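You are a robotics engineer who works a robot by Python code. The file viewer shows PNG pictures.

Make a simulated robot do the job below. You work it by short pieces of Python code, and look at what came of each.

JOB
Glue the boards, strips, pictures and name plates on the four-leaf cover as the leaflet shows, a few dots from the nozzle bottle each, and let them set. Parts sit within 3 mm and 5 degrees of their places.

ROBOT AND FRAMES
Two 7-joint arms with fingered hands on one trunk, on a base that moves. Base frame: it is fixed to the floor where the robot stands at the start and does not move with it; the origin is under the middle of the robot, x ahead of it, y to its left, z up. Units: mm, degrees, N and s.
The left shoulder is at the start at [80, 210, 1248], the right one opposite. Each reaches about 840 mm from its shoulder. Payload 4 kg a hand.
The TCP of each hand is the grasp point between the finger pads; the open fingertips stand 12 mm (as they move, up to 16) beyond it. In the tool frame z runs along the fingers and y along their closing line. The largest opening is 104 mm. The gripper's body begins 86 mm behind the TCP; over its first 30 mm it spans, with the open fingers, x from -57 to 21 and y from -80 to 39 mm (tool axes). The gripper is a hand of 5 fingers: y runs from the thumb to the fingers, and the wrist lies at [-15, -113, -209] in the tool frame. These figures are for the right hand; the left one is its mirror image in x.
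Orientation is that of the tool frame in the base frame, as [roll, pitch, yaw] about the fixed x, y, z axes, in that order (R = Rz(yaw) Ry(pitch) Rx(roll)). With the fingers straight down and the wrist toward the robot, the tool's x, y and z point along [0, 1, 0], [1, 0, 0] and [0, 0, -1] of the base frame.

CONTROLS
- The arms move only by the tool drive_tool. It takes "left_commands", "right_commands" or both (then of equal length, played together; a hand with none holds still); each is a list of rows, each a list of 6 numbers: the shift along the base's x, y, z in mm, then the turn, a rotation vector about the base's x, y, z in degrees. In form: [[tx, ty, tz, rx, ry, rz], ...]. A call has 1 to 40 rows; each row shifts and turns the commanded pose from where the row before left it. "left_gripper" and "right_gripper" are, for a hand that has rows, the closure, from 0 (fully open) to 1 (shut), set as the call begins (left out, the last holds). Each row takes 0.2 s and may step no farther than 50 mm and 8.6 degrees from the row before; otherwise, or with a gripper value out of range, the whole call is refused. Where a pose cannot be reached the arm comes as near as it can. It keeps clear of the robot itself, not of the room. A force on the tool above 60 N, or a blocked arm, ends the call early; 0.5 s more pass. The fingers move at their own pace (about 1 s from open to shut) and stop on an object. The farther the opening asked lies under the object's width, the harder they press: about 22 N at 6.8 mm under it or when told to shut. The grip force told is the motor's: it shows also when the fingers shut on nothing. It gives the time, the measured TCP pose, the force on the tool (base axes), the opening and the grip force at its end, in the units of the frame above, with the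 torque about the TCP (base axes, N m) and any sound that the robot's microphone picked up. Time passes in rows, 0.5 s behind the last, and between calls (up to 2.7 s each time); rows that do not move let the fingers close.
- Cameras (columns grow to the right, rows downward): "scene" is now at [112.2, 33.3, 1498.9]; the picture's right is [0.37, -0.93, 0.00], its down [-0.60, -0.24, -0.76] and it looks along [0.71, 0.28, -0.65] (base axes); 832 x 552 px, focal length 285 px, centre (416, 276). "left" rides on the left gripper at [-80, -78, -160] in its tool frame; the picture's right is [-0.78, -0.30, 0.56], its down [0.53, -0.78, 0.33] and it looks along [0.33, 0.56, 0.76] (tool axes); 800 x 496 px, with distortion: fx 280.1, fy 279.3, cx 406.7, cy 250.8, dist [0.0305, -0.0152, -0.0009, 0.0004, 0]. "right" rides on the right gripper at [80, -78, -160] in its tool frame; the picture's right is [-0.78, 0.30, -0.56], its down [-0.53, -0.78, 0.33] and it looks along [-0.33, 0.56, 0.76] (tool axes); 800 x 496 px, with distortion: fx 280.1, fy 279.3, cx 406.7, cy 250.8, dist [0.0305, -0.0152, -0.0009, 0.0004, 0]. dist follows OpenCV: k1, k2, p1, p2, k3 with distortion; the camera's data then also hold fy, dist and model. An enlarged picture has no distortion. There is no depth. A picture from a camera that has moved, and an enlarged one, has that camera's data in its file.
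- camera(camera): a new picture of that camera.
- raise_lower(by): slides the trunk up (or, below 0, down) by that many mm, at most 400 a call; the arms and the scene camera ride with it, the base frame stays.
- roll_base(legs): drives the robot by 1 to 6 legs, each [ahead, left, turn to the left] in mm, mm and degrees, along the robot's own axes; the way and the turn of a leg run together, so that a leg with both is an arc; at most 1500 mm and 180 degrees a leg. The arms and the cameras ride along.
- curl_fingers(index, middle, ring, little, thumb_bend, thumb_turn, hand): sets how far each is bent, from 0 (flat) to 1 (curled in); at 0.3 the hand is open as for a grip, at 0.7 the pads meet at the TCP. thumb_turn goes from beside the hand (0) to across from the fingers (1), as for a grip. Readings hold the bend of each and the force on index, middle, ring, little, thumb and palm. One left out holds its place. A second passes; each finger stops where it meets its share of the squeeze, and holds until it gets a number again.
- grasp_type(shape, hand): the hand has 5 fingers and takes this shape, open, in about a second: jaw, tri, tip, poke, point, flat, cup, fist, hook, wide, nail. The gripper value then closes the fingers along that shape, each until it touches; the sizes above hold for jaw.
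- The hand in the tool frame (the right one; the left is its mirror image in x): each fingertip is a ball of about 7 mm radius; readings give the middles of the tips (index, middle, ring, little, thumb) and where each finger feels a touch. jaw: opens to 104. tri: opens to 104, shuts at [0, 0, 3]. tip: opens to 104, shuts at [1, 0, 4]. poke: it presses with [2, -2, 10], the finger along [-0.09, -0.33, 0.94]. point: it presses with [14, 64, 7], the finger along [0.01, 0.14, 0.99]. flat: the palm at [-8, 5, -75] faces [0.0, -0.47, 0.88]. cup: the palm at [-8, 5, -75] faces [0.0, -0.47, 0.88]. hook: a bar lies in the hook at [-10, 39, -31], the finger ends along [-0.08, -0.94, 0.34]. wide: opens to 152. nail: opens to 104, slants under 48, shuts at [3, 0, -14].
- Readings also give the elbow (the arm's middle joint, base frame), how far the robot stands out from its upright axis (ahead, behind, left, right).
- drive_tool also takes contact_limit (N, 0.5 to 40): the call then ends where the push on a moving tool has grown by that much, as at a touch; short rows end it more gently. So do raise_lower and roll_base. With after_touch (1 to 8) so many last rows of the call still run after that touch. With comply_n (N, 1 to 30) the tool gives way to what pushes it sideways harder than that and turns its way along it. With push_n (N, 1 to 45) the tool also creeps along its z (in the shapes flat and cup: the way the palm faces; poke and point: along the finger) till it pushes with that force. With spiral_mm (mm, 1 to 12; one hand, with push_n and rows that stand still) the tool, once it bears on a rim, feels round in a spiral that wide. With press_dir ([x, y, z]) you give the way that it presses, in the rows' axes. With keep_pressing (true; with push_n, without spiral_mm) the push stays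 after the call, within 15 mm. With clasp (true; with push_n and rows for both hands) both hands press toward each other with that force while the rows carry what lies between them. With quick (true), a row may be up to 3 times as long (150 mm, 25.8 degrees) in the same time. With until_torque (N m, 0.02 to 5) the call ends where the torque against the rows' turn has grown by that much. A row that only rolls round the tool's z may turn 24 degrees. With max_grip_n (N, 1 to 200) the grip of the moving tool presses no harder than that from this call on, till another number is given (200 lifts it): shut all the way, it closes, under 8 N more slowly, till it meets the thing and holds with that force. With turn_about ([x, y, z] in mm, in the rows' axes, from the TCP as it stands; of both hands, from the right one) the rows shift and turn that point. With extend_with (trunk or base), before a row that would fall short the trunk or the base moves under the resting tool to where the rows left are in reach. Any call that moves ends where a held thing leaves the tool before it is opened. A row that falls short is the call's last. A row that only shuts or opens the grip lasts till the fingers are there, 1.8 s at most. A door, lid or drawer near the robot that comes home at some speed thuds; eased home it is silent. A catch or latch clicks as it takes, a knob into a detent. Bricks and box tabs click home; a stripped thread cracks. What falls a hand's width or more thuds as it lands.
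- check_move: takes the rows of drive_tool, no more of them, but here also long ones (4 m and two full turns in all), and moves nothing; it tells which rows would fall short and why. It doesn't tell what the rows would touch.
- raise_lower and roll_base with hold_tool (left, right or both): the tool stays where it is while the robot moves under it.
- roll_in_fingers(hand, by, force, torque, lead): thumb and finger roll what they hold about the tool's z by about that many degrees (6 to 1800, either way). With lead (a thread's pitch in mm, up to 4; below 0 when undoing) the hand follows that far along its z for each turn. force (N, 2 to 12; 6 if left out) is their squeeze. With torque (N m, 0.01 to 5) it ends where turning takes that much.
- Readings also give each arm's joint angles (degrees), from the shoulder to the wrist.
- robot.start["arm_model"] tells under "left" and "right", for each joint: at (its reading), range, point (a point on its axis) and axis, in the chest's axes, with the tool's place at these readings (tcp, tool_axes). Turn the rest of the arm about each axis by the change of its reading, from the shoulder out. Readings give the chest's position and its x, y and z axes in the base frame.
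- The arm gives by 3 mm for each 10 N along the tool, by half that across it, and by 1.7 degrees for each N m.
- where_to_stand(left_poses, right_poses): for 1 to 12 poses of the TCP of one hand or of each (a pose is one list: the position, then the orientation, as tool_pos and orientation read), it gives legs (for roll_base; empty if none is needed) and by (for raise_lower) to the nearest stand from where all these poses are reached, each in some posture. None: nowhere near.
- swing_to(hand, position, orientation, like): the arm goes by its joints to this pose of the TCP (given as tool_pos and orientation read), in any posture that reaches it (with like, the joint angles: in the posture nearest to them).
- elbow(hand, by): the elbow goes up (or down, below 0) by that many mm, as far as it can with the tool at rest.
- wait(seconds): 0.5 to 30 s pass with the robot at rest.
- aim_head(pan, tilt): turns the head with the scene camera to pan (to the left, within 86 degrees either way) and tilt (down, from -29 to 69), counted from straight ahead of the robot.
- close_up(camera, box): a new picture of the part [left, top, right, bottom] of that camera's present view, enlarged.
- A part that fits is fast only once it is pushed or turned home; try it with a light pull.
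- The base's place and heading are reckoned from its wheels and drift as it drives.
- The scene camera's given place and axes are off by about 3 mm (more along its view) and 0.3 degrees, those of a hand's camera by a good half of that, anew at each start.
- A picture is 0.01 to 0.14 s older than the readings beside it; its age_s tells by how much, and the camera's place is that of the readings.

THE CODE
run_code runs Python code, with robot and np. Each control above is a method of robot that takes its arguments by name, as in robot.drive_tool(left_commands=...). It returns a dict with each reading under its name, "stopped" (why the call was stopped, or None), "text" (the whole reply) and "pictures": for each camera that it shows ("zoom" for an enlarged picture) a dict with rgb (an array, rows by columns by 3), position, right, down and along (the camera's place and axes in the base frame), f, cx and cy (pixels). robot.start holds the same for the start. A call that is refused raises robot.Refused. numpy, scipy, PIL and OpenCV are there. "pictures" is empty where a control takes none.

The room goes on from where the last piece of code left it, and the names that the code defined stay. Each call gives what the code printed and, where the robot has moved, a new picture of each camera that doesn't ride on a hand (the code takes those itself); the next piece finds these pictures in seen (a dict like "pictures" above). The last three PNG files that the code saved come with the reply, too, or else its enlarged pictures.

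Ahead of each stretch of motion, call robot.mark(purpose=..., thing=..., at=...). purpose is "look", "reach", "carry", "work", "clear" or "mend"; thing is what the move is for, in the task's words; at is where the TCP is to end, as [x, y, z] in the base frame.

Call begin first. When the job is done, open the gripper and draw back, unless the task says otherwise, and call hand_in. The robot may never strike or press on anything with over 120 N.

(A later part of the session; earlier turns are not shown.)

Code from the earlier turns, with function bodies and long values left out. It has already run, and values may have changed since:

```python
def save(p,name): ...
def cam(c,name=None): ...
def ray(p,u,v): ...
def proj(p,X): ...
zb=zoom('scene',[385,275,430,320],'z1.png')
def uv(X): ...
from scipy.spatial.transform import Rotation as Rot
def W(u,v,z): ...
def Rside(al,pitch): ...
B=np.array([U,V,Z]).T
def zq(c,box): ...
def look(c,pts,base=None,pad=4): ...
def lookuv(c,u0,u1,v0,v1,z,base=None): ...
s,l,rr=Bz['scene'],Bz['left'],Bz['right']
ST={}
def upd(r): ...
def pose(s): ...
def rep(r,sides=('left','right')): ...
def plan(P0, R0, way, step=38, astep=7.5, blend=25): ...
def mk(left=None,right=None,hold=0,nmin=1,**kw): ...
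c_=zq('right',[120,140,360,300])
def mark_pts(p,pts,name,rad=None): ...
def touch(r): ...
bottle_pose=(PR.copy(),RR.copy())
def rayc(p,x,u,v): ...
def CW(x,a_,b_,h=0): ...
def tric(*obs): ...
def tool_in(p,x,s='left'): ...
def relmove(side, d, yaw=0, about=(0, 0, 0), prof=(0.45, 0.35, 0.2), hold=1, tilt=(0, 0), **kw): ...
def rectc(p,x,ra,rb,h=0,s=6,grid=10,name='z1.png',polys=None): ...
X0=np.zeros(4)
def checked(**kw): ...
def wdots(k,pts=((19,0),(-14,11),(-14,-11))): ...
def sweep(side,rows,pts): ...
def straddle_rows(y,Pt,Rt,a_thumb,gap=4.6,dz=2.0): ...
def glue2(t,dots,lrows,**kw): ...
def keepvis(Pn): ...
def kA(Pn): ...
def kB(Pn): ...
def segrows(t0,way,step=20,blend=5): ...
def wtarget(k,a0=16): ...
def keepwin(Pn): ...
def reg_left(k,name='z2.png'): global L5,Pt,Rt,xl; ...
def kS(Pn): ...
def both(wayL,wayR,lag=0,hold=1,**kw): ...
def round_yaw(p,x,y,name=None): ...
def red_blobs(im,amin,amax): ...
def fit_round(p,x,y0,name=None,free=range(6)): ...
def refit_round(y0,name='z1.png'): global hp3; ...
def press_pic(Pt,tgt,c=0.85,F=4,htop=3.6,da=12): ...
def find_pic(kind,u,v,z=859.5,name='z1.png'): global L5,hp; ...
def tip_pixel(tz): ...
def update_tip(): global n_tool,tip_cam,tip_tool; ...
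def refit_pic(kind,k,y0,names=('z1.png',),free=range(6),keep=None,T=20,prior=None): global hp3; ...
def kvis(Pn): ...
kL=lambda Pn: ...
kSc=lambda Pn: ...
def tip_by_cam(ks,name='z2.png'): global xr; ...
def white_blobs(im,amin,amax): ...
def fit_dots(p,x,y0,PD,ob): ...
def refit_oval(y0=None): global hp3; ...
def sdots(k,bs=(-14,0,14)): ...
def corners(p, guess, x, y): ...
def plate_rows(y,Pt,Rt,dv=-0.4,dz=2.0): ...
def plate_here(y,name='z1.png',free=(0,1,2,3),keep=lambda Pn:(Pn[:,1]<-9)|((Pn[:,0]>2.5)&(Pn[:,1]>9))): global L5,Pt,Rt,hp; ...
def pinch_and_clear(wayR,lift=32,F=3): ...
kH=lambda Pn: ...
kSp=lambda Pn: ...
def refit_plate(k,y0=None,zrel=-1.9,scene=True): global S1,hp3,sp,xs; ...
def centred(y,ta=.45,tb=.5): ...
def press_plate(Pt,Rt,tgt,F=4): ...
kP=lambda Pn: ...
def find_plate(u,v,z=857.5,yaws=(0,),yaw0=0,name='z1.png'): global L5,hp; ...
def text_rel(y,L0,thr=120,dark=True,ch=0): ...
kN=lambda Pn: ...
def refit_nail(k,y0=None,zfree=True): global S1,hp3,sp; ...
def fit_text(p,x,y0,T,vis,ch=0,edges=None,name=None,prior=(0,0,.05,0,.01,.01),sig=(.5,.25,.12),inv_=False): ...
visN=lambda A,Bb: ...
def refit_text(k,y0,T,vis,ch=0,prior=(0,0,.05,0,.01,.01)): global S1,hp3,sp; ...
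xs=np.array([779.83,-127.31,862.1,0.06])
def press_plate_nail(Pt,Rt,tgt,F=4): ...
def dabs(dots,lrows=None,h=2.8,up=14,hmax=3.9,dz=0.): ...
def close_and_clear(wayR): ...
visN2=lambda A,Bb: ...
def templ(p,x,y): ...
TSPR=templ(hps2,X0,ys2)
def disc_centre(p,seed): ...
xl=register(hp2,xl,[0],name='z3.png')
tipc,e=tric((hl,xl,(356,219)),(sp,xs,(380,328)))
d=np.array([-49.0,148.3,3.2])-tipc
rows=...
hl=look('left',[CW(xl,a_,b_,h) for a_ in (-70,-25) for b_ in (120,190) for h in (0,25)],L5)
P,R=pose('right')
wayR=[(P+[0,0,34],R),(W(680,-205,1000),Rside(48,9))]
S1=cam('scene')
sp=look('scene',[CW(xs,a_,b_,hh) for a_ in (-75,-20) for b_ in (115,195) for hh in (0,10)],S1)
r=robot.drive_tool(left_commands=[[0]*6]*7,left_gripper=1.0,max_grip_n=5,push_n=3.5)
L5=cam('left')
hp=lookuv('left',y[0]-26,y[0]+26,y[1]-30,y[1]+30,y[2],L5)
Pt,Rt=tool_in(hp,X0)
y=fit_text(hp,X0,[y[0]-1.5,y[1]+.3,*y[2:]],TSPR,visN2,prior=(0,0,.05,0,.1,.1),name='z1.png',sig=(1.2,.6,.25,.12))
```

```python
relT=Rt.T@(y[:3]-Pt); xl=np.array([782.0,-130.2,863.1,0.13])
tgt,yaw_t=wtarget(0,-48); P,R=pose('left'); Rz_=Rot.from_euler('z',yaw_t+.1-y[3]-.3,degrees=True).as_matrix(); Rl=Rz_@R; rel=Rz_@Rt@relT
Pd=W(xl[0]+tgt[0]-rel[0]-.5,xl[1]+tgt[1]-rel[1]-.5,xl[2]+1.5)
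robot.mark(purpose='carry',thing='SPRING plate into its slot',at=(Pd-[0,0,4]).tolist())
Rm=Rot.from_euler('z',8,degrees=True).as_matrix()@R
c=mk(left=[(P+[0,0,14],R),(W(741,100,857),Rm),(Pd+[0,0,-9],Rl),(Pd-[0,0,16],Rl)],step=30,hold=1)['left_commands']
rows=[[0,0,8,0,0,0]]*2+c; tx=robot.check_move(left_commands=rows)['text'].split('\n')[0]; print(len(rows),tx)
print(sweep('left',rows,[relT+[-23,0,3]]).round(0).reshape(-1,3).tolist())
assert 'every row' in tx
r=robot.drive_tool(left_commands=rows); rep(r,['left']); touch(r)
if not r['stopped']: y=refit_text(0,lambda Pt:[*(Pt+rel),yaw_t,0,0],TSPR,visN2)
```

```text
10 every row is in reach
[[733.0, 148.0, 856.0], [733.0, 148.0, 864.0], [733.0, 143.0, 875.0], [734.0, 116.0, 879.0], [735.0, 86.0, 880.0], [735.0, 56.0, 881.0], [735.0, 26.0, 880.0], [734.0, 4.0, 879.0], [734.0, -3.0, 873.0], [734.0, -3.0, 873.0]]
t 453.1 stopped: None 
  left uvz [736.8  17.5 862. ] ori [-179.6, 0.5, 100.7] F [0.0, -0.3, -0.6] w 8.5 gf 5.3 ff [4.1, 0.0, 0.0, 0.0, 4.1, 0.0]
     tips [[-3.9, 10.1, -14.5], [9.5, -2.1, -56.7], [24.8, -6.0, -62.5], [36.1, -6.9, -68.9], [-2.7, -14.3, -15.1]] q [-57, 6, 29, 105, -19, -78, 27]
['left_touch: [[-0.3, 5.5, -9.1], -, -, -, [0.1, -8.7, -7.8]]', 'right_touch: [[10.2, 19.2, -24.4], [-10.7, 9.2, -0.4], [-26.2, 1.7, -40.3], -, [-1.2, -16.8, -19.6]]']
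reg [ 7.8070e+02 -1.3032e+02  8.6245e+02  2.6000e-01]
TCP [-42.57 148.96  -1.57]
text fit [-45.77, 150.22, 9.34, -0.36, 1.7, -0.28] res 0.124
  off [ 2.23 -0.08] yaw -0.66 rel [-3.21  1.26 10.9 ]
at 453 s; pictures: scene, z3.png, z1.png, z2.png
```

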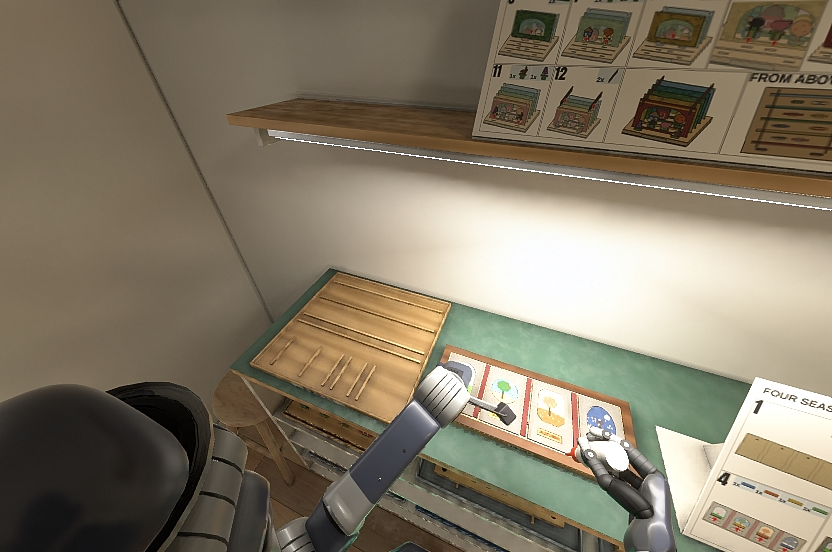

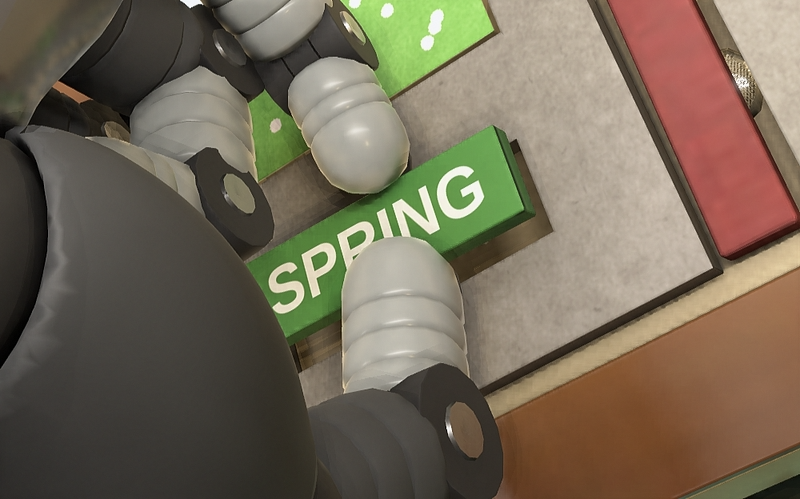

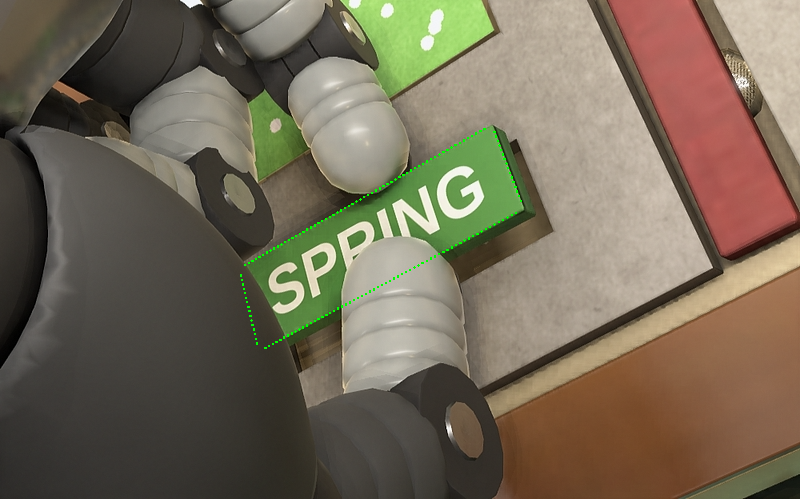

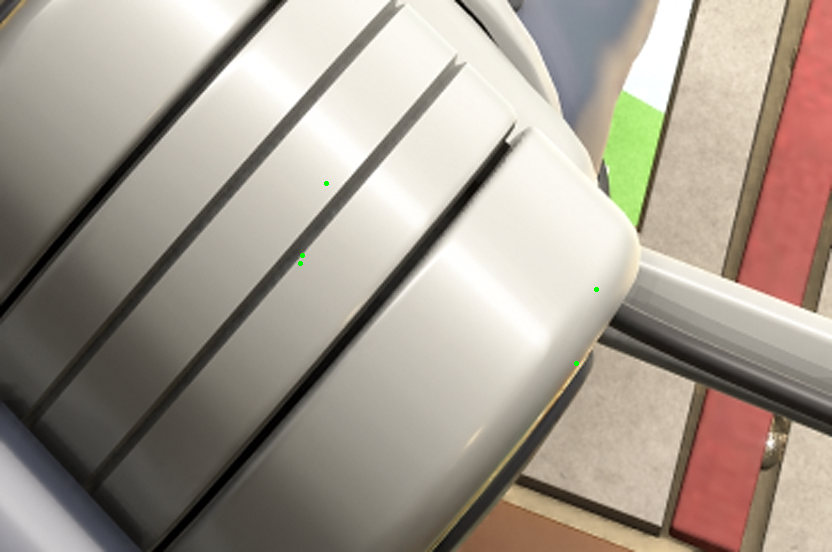

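```python
import inspect
robot.mark(purpose="carry",thing="SPRING name plate",at=list(map(float,CW(xl,-45,149,-3))))
relmove('left',[-2.4,0,-1.5],yaw=+.65,about=(-3.2,1.3,11))
rel=y[:3]-Pt
y=refit_text(0,lambda Pt:[*(Pt+rel),yaw_t,y[4],y[5]],TSPR,visN2)
print(y.round(2),ST['clock'],ST['left_finger forces'],ST['left_wrist_force'])
```

```text
reg [ 7.8182e+02 -1.2921e+02  8.6358e+02  1.9000e-01]
TCP [-44.93 150.24  -3.06]
text fit [-48.17, 151.42, 7.9, 0.66, 1.66, -0.23] res 0.123
  off [-0.17  1.12] yaw 0.36 rel [-3.24  1.18 10.96]
[-48.17 151.42   7.9    0.66   1.66  -0.23] 454.2 [4.3, 0.0, 0.0, 0.1, 4.2, 0.0] [-0.3, 0.3, 0.6]
at 454 s; pictures: scene, z3.png, z1.png, z2.png
```

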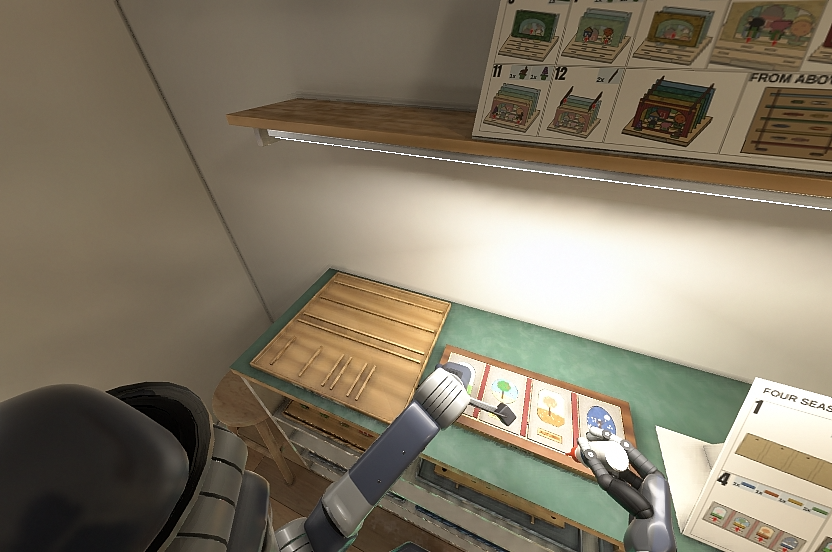

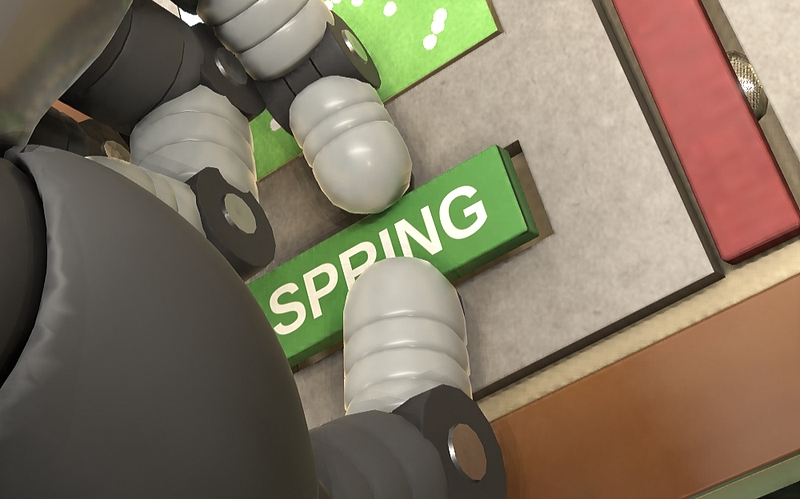

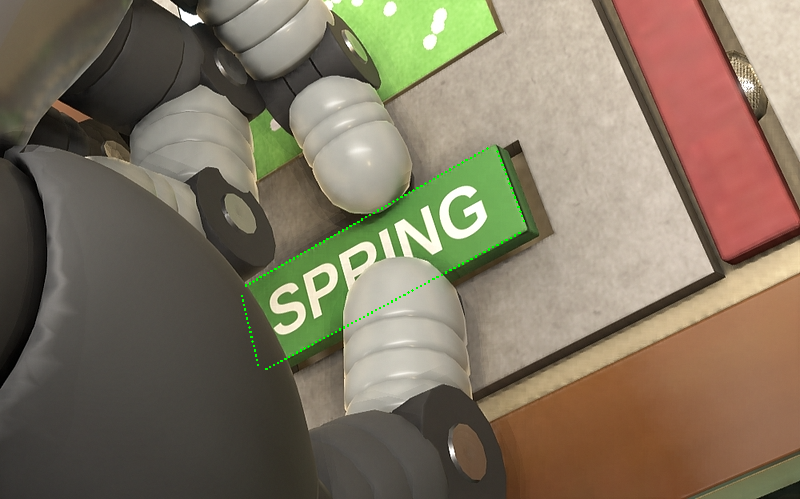

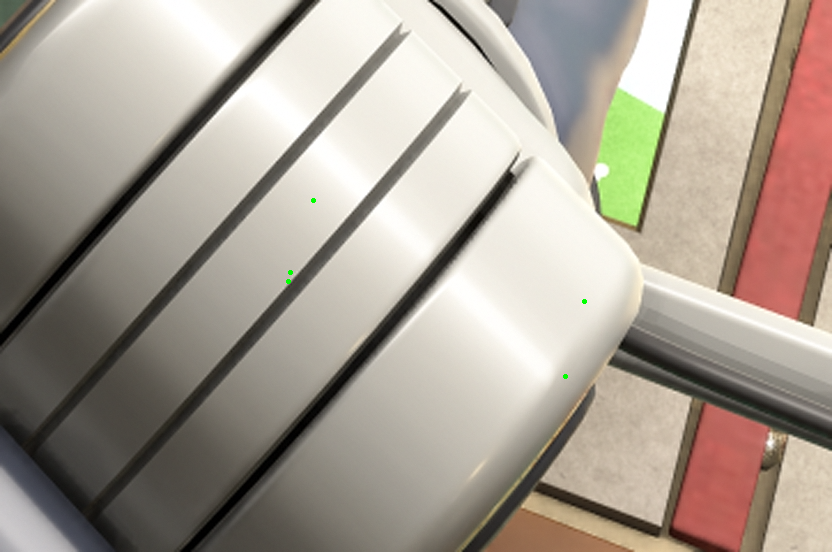

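```python
relmove('left',[-0.1,-1.1,-0.3],yaw=-.2,about=(-3.2,1.2,11))
rel=y[:3]-Pt
y=refit_text(0,lambda Pt:[*(Pt+rel),yaw_t,y[4],y[5]],TSPR,visN2)
print(y.round(2),ST['clock'],ST['left_finger forces'],ST['left_wrist_force'])
```

```text
reg [ 7.8166e+02 -1.2980e+02  8.6310e+02  2.2000e-01]
TCP [-44.98 149.41  -3.09]
text fit [-48.2, 150.59, 7.91, 0.19, 1.77, -0.0] res 0.129
  off [-0.2   0.29] yaw -0.11 rel [-3.22  1.18 11.  ]
[-48.2  150.59   7.91   0.19   1.77  -0.  ] 455.3 [4.1, 0.1, 0.0, 0.0, 4.1, 0.0] [0.5, 1.1, 1.5]
at 455 s; pictures: scene, z3.png, z1.png, z2.png
```

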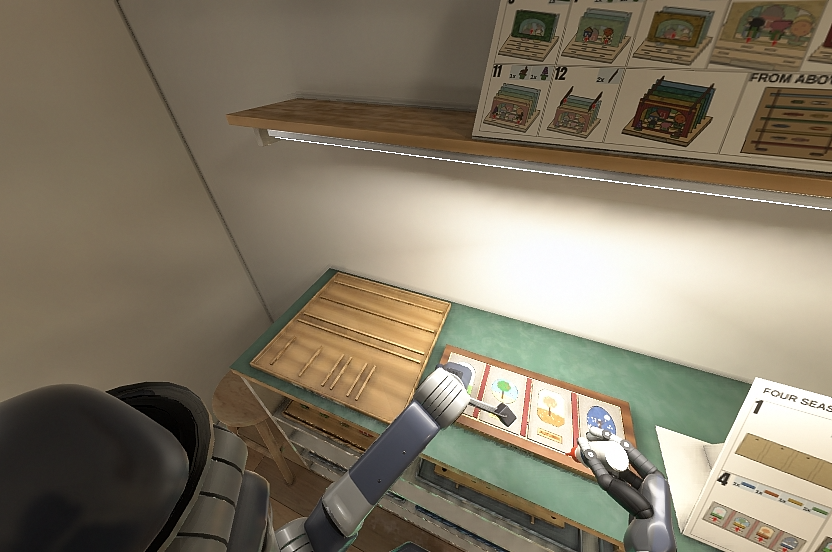

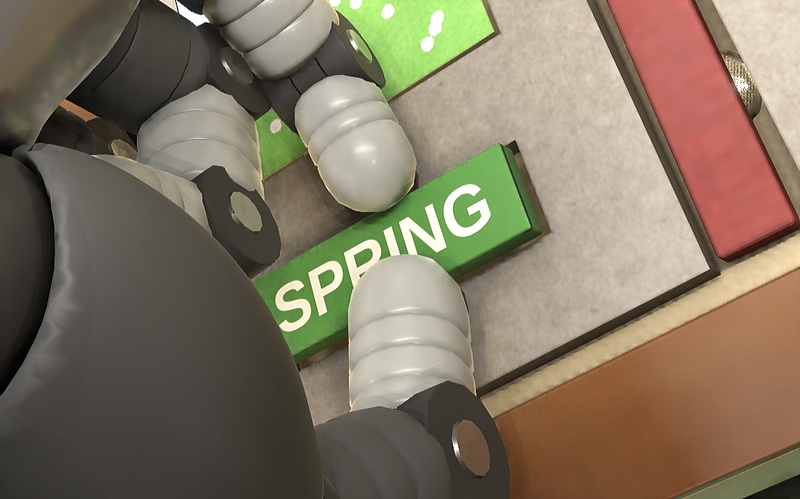

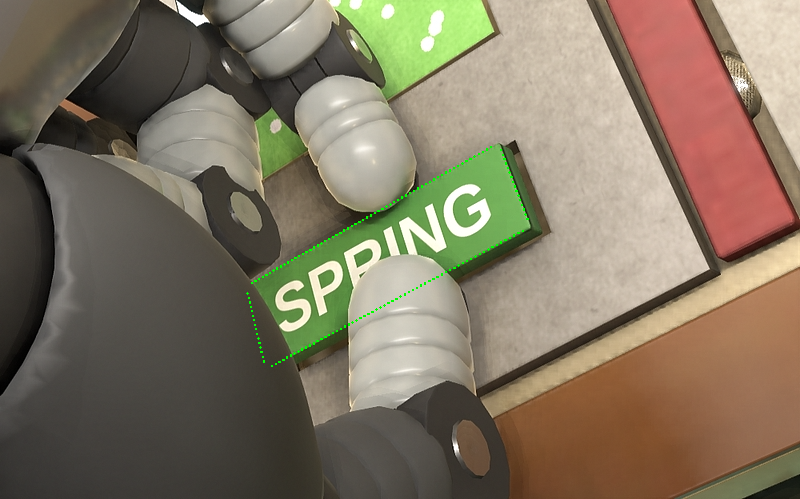

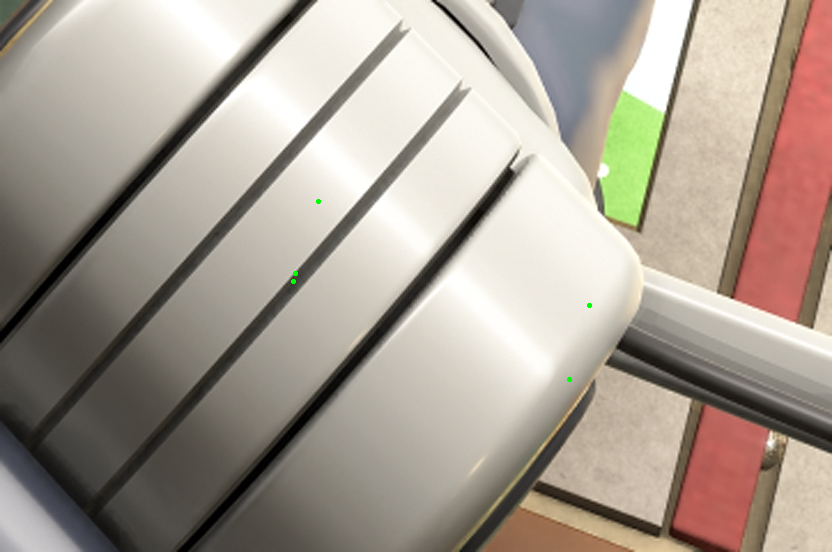

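```python
r=robot.drive_tool(left_commands=[[0]*6]*2,left_gripper=0.79); upd(r)
y=refit_text(0,[y[0],y[1],4.5,yaw_t,0,0],TSPR,visN2)
print(y.round(2),ST['clock'],ST['left_finger forces'],ST['left_fingertips'])
```

```text
reg [ 7.8161e+02 -1.2987e+02  8.6318e+02  2.2000e-01]
TCP [-44.91 149.48  -3.17]
text fit [-47.98, 150.81, 2.55, 0.68, -0.0, 0.07] res 0.051
  off [0.02 0.52] yaw 0.38 rel [-3.07  1.34  5.73]
[-4.7980e+01  1.5081e+02  2.5500e+00  6.8000e-01 -0.0000e+00  7.0000e-02] 456.8 [0.1, 0.0, 0.1, 0.0, 0.0, 0.0] [[-1.9, 17.8, -14.3], [8.2, -3.5, -48.0], [25.7, -7.2, -57.1], [37.4, -7.6, -62.4], [-2.4, -18.7, -14.7]]
at 457 s; pictures: scene, z3.png, z1.png, z2.png
```

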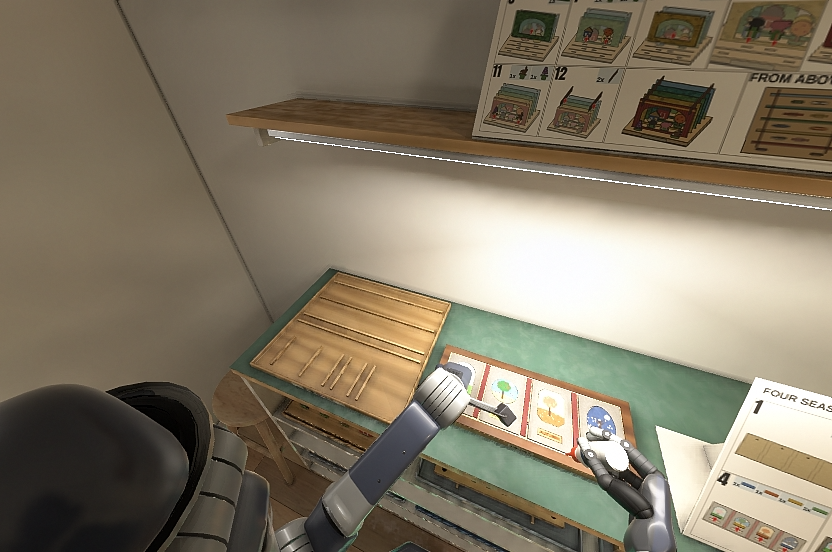

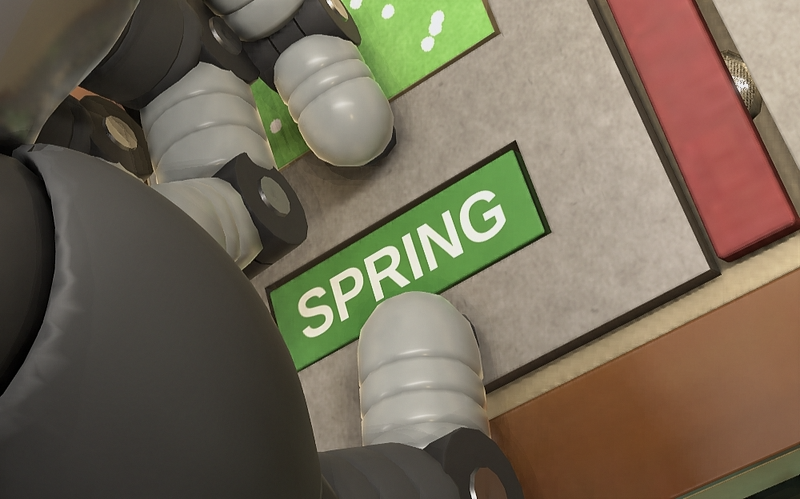

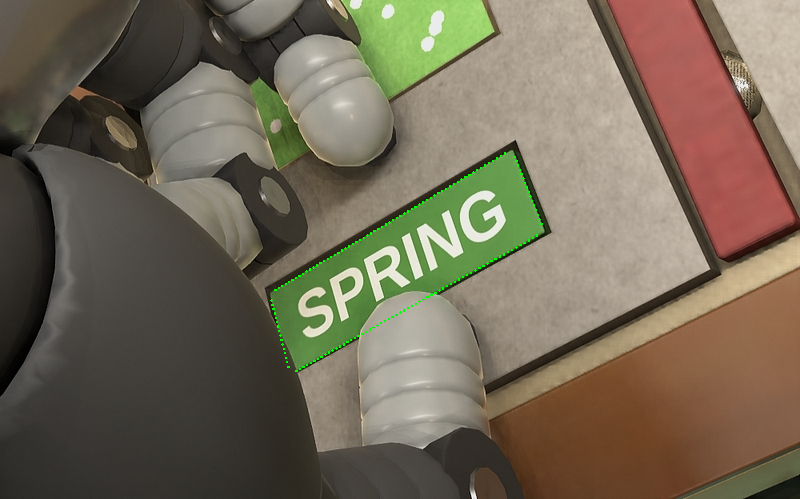

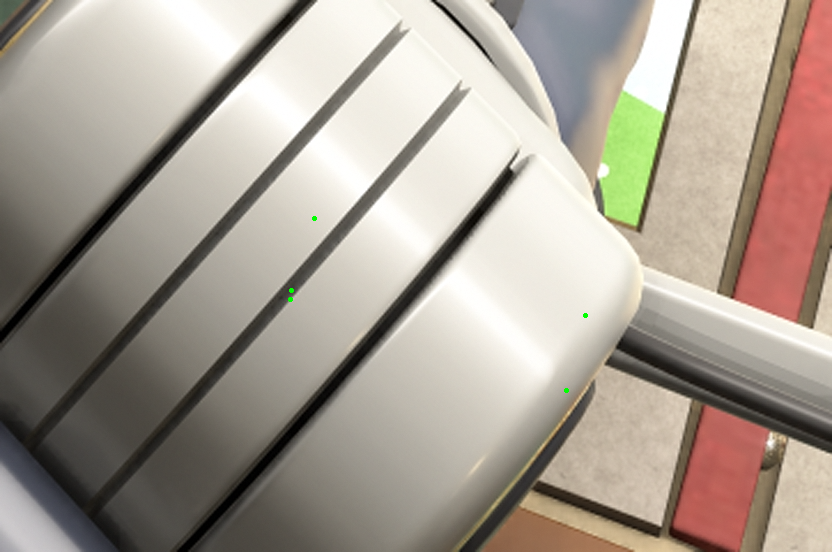

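```python
robot.mark(purpose="work",thing="SPRING name plate",at=list(map(float,CW(xl,tgt[0]-15,tgt[1],-4))))
r=press_plate_nail(Pt,Rt,tgt)
hp=reg_left(0,None); save(hp,'z1.png')
rep(r)
```

```text
press [716.7  21.1 858.1] [1.0, 0.2, 4.9] [4.5, 0.0, 0.1, 0.0, 0.0, 0.0] None t 459.5
reg [ 7.8112e+02 -1.3120e+02  8.6245e+02  1.7000e-01]
TCP [-62.97 152.79  -5.51]
t 459.5 stopped: None 
  left uvz [716.7  21.1 858.1] ori [-179.8, 0.5, 101.3] F [1.0, 0.2, 4.9] w 22.4 gf 0.1 ff [4.5, 0.0, 0.1, 0.0, 0.0, 0.0]
     tips [[-1.9, 17.8, -14.3], [8.2, -3.5, -48.0], [25.0, -6.8, -55.9], [35.7, -8.8, -60.7], [-2.4, -18.7, -14.7]] q [-58, 2, 27, 108, -20, -78, 31]
  right uvz [ 680.2 -204.6 1000.4] ori [-179.3, -81.0, 56.9] F [-0.3, -0.7, -0.7] w 13.7 gf 5.1 ff [2.1, 2.2, 4.1, 0.1, 3.9, 0.1]
     tips [[8.3, 11.0, 3.1], [-8.2, 10.9, 3.3], [-25.1, -5.7, -64.7], [-37.6, -5.9, -70.5], [0.4, -11.5, 1.9]] q [-25, -48, 17, 125, 11, 4, 86]
at 460 s; pictures: scene, z1.png
```

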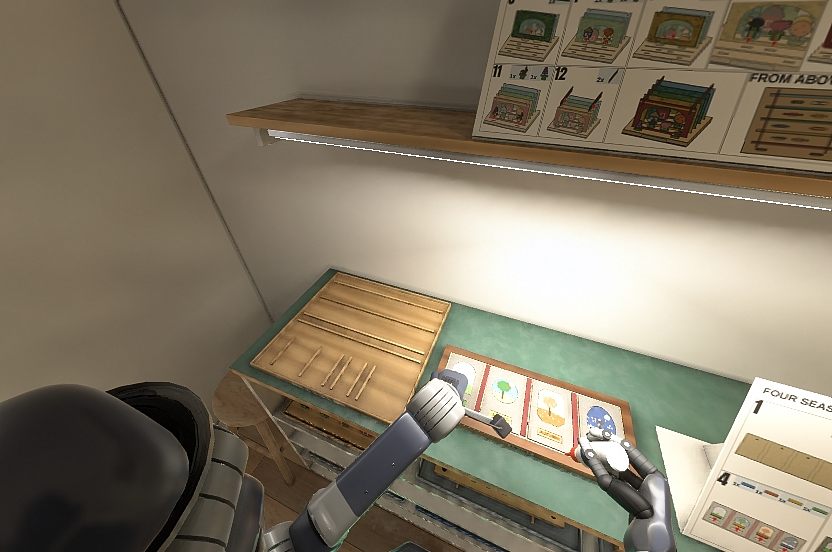

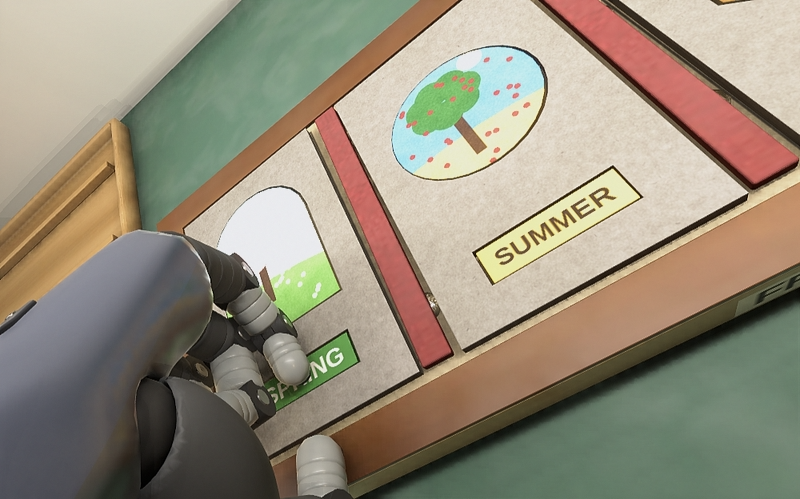

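```python
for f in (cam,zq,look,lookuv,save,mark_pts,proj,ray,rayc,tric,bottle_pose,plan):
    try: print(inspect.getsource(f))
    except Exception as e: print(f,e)
S1=cam('scene'); R1=cam('right')
P,R=pose('right')
foot=np.array([19.5,3,-34.7]); tip=np.array([-79,-5.4,25])
sp=look('scene',[P+R@q+d for q in (foot,tip) for d in (np.array([40,40,40]),-np.array([40,40,40]),np.array([40,-40,0]),np.array([-40,40,0]))],S1)
mark_pts(sp,[P+R@foot,P+R@tip],'z1.png')
save(R1,'z2.png')
print(robot.start.keys(), robot.start['pictures'].keys())
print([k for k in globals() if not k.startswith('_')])
```

```text
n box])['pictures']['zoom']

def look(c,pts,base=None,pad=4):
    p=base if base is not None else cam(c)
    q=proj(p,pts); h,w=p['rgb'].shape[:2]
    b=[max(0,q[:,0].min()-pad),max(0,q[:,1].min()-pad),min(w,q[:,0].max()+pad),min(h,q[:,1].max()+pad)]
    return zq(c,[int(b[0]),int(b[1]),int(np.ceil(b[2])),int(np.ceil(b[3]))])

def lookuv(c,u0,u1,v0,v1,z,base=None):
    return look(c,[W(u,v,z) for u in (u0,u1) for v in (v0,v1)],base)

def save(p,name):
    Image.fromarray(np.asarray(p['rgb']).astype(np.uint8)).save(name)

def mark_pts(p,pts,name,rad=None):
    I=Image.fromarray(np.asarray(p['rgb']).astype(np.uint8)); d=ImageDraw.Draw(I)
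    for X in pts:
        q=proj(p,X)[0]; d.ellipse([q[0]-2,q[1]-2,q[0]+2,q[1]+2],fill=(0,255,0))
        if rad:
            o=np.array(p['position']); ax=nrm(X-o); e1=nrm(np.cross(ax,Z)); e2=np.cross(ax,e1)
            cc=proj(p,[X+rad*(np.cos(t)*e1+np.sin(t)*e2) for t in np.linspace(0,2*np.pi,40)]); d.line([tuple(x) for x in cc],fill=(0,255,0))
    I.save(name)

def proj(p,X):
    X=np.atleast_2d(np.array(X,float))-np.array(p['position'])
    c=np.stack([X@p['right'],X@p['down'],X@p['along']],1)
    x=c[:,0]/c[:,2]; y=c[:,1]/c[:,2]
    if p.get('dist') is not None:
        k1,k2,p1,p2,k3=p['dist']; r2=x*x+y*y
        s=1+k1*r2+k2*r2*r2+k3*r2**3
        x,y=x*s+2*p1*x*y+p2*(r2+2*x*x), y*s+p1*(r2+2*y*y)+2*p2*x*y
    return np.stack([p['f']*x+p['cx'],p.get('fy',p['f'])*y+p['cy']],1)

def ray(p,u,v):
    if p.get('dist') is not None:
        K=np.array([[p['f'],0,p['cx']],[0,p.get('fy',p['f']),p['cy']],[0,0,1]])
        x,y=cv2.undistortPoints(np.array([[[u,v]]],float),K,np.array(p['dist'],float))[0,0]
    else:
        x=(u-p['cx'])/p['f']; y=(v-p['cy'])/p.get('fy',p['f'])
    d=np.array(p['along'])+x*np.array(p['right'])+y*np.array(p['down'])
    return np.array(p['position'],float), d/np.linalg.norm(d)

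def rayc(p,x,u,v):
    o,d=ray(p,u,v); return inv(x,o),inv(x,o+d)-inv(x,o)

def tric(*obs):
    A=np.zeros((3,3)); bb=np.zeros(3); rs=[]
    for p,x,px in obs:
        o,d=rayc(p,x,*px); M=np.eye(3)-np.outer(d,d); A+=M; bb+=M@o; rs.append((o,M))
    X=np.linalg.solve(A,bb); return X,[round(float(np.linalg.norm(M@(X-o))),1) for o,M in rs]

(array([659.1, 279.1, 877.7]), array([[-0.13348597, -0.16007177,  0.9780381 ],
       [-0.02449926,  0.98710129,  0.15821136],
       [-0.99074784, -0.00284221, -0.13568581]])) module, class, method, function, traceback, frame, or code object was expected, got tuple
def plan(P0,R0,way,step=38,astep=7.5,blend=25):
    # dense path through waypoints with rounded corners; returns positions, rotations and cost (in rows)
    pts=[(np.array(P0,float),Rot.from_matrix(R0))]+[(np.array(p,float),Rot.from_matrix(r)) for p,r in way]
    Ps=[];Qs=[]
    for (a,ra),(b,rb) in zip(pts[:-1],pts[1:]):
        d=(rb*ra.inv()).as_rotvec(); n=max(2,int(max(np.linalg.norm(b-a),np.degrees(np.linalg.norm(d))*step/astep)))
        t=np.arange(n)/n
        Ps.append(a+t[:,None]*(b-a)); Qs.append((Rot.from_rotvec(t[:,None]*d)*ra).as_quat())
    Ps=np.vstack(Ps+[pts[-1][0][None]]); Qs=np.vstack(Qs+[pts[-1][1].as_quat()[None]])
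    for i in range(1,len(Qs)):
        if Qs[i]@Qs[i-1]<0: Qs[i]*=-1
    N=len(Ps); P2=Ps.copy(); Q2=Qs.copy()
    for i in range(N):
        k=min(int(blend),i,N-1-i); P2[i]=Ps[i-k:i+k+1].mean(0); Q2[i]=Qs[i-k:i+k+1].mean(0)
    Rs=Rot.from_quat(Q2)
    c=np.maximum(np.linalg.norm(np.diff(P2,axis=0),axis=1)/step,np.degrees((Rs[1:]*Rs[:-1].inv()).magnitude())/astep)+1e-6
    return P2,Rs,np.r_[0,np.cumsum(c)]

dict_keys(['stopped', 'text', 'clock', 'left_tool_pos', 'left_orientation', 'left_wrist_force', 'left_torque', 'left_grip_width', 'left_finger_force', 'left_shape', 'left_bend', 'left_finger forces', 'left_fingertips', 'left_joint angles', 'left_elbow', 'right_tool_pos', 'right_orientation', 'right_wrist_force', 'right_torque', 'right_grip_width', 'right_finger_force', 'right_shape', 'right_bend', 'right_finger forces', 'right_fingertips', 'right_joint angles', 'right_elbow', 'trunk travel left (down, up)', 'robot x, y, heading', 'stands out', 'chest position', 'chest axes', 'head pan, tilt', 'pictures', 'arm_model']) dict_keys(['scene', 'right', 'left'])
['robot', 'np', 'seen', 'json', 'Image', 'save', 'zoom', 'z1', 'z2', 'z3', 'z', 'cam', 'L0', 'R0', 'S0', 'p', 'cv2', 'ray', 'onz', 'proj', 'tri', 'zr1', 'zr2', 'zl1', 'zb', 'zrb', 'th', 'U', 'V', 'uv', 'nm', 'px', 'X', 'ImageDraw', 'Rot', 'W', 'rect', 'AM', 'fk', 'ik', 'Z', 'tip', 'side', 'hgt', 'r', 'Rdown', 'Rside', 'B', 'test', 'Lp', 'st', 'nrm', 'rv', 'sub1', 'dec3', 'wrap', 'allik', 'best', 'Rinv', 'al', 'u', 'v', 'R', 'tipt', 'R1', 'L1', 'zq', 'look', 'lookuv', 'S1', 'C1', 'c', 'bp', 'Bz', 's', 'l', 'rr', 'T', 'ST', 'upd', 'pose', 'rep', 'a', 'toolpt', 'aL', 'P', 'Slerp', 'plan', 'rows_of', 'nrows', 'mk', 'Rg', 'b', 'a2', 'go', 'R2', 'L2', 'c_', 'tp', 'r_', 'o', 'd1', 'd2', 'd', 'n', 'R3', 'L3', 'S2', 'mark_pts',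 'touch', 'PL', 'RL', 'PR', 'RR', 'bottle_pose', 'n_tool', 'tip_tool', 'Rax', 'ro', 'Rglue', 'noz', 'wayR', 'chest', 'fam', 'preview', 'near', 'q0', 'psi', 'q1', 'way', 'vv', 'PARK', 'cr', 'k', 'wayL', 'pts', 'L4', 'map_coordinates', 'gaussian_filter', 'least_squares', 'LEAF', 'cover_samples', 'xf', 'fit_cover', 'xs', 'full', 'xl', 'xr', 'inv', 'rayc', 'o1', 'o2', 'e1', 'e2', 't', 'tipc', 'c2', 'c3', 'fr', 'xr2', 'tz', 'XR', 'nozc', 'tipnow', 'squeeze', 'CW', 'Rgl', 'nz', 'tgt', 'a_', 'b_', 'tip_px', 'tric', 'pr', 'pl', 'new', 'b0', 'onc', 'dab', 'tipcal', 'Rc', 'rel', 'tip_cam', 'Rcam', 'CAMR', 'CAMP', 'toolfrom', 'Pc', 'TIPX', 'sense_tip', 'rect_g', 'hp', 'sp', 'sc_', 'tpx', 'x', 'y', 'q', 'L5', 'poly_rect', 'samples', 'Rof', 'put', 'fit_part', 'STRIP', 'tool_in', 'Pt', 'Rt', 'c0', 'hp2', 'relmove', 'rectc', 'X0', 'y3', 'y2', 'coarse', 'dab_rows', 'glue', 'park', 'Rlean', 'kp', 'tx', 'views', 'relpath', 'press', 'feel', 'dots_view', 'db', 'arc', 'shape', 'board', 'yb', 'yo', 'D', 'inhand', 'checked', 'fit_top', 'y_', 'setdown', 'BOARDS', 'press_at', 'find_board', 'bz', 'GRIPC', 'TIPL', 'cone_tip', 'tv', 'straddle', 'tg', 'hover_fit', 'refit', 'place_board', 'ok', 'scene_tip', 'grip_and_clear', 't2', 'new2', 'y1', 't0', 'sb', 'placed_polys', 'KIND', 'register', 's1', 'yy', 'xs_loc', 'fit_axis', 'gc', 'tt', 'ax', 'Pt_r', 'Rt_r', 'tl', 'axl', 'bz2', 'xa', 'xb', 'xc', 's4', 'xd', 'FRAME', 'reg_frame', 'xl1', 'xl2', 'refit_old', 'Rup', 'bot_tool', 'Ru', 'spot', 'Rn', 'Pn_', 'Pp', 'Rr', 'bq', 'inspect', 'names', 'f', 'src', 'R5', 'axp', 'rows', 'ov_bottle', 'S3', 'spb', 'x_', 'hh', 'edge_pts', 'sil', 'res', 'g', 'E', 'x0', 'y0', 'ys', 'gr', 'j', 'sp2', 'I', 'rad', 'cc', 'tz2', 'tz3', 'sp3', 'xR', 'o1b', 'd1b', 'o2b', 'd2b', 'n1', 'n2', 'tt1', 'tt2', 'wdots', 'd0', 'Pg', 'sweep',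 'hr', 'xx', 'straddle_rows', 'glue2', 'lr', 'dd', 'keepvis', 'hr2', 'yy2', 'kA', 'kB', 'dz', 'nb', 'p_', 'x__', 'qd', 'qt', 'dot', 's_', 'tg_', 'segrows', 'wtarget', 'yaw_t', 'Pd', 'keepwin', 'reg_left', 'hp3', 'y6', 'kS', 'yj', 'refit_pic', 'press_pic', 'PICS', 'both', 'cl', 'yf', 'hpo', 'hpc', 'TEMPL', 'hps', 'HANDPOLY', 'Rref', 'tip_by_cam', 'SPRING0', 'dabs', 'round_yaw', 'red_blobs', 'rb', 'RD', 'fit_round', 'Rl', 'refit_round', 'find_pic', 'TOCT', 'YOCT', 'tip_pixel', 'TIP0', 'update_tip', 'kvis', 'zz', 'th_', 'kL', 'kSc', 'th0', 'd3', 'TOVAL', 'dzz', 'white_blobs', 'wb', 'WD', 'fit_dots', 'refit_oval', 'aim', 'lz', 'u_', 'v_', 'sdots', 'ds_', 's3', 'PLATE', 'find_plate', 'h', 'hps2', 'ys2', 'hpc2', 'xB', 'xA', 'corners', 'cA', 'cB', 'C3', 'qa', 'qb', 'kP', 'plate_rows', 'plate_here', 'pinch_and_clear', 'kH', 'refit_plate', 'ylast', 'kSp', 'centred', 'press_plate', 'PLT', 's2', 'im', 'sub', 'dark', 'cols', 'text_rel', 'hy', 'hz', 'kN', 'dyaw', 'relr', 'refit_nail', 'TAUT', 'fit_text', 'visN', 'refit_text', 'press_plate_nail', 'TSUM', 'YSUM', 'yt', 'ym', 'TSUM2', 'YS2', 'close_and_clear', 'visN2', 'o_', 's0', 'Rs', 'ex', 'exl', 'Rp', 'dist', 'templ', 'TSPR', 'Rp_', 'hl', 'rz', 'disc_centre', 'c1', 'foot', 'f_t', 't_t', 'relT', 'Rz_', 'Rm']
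at 460 s; pictures: z1.png, z2.png
```

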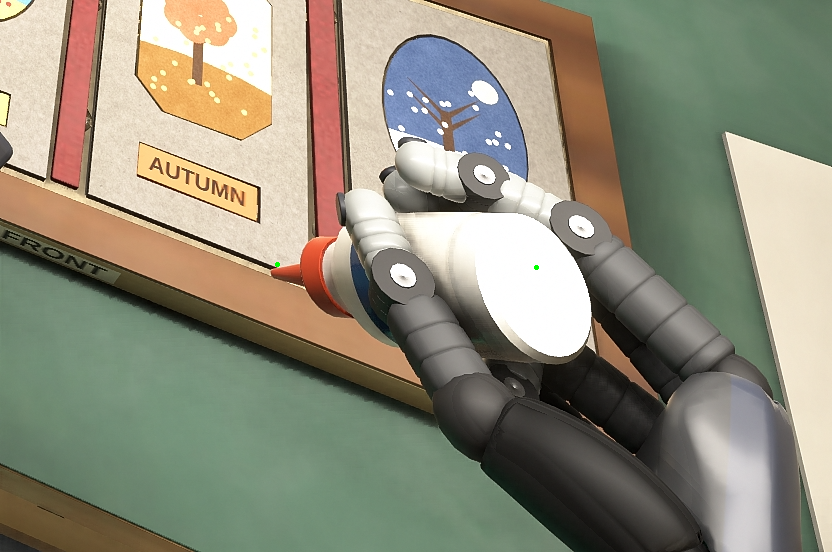

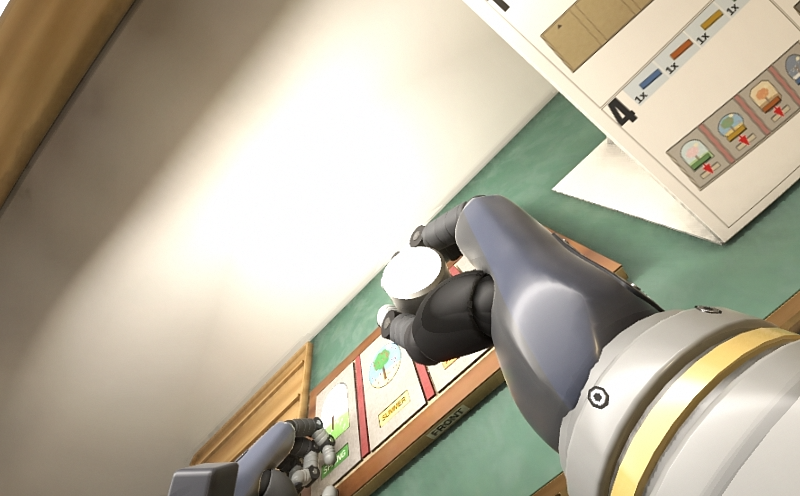

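```python
for nm_ in ('Bz','zb','zrb','bz','bz2','S0','C1'):
    o_=globals()[nm_]
    if isinstance(o_,dict) and 'rgb' in o_: print(nm_,np.asarray(o_['rgb']).shape,np.round(o_['position']),round(o_['f']),proj(o_,W(700,169.5,890)).round())
    else: print(nm_,type(o_))
cands=[k for k,v_ in globals().items() if isinstance(v_,dict) and 'rgb' in v_]
for k_ in cands:
    o_=globals()[k_]; q_=proj(o_,W(700,169.5,890))[0]; h_,w_=np.asarray(o_['rgb']).shape[:2]
    if 0<q_[0]<w_ and 0<q_[1]<h_: print(k_,uv(o_['position']),round(o_['f']),q_.round())
for s_ in ('scene','left','right'):
    o_=robot.start['pictures'][s_]; print(s_,uv(o_['position']),proj(o_,W(700,169.5,890)).round())
```

```text
Bz <class 'dict'>
zb (552, 832, 3) [ 112.   33. 1499.] 3495 [[400. 309.]]
zrb (499, 800, 3) [ 473.  112. 1279.] 1486 [[358. 291.]]
bz (499, 800, 3) [ 548. -262.  860.] 1470 [[ 611. -284.]]
bz2 (499, 800, 3) [ 512. -435. 1109.] 700 [[-5330. 13042.]]
S0 (552, 832, 3) [ 112.   33. 1499.] 285 [[406. 300.]]
C1 <class 'dict'>
z2 [ 116.1   14.5 1498.9] 1368 [614. 361.]
L0 [ 283.4  266.1 1316.9] 280 [473. 146.]
R0 [ 485.    33.1 1279. ] 280 [167. 160.]
S0 [ 116.1   14.5 1498.9] 285 [406. 300.]
zr2 [ 485.    33.1 1279. ] 540 [406. 347.]
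zl1 [ 283.4  266.1 1316.9] 640 [487. 172.]
zb [ 116.1   14.5 1498.9] 3495 [400. 309.]
zrb [ 485.    33.1 1279. ] 1486 [358. 291.]
L1 [ 535.6  270.1 1318.1] 280 [603. 222.]
S1 [ 408.8   -9.1 1498.5] 285 [391. 384.]
l [ 535.7  269.1 1317.6] 1006 [373. 297.]
R2 [520.6  88.8 946.4] 280 [242. 224.]
L2 [ 657.   362.3 1061.6] 280 [689. 154.]
c_ [520.6  88.8 946.4] 876 [403. 261.]
R3 [526.2  90.2 820.1] 280 [414. 310.]
L3 [ 657.6  363.1 1060.7] 280 [668. 161.]
S2 [ 410.1   -8.4 1497.3] 285 [391. 384.]
L4 [ 599.    82.5 1072.6] 280 [396. 346.]
L5 [ 642.3  -60.  1017.5] 280 [234. 404.]
R5 [ 609.2  -62.2 1053. ] 280 [344. 444.]
S3 [ 410.1   -8.3 1497.3] 285 [391. 384.]
tz3 [ 515.1 -341.8  798.5] 391 [437.  98.]
hps2 [ 651.9  168.2 1040. ] 1398 [496. 432.]
scene [ 116.1   14.5 1498.9] [[406. 300.]]
left [ 283.4  266.1 1316.9] [[473. 146.]]
right [ 485.    33.1 1279. ] [[167. 160.]]
at 460 s; pictures: none, as the robot has not moved
```

```python
save(zb,'z1.png'); save(c_,'z2.png'); save(l,'z3.png')
```

```text
at 460 s; pictures: z1.png, z2.png, z3.png
```

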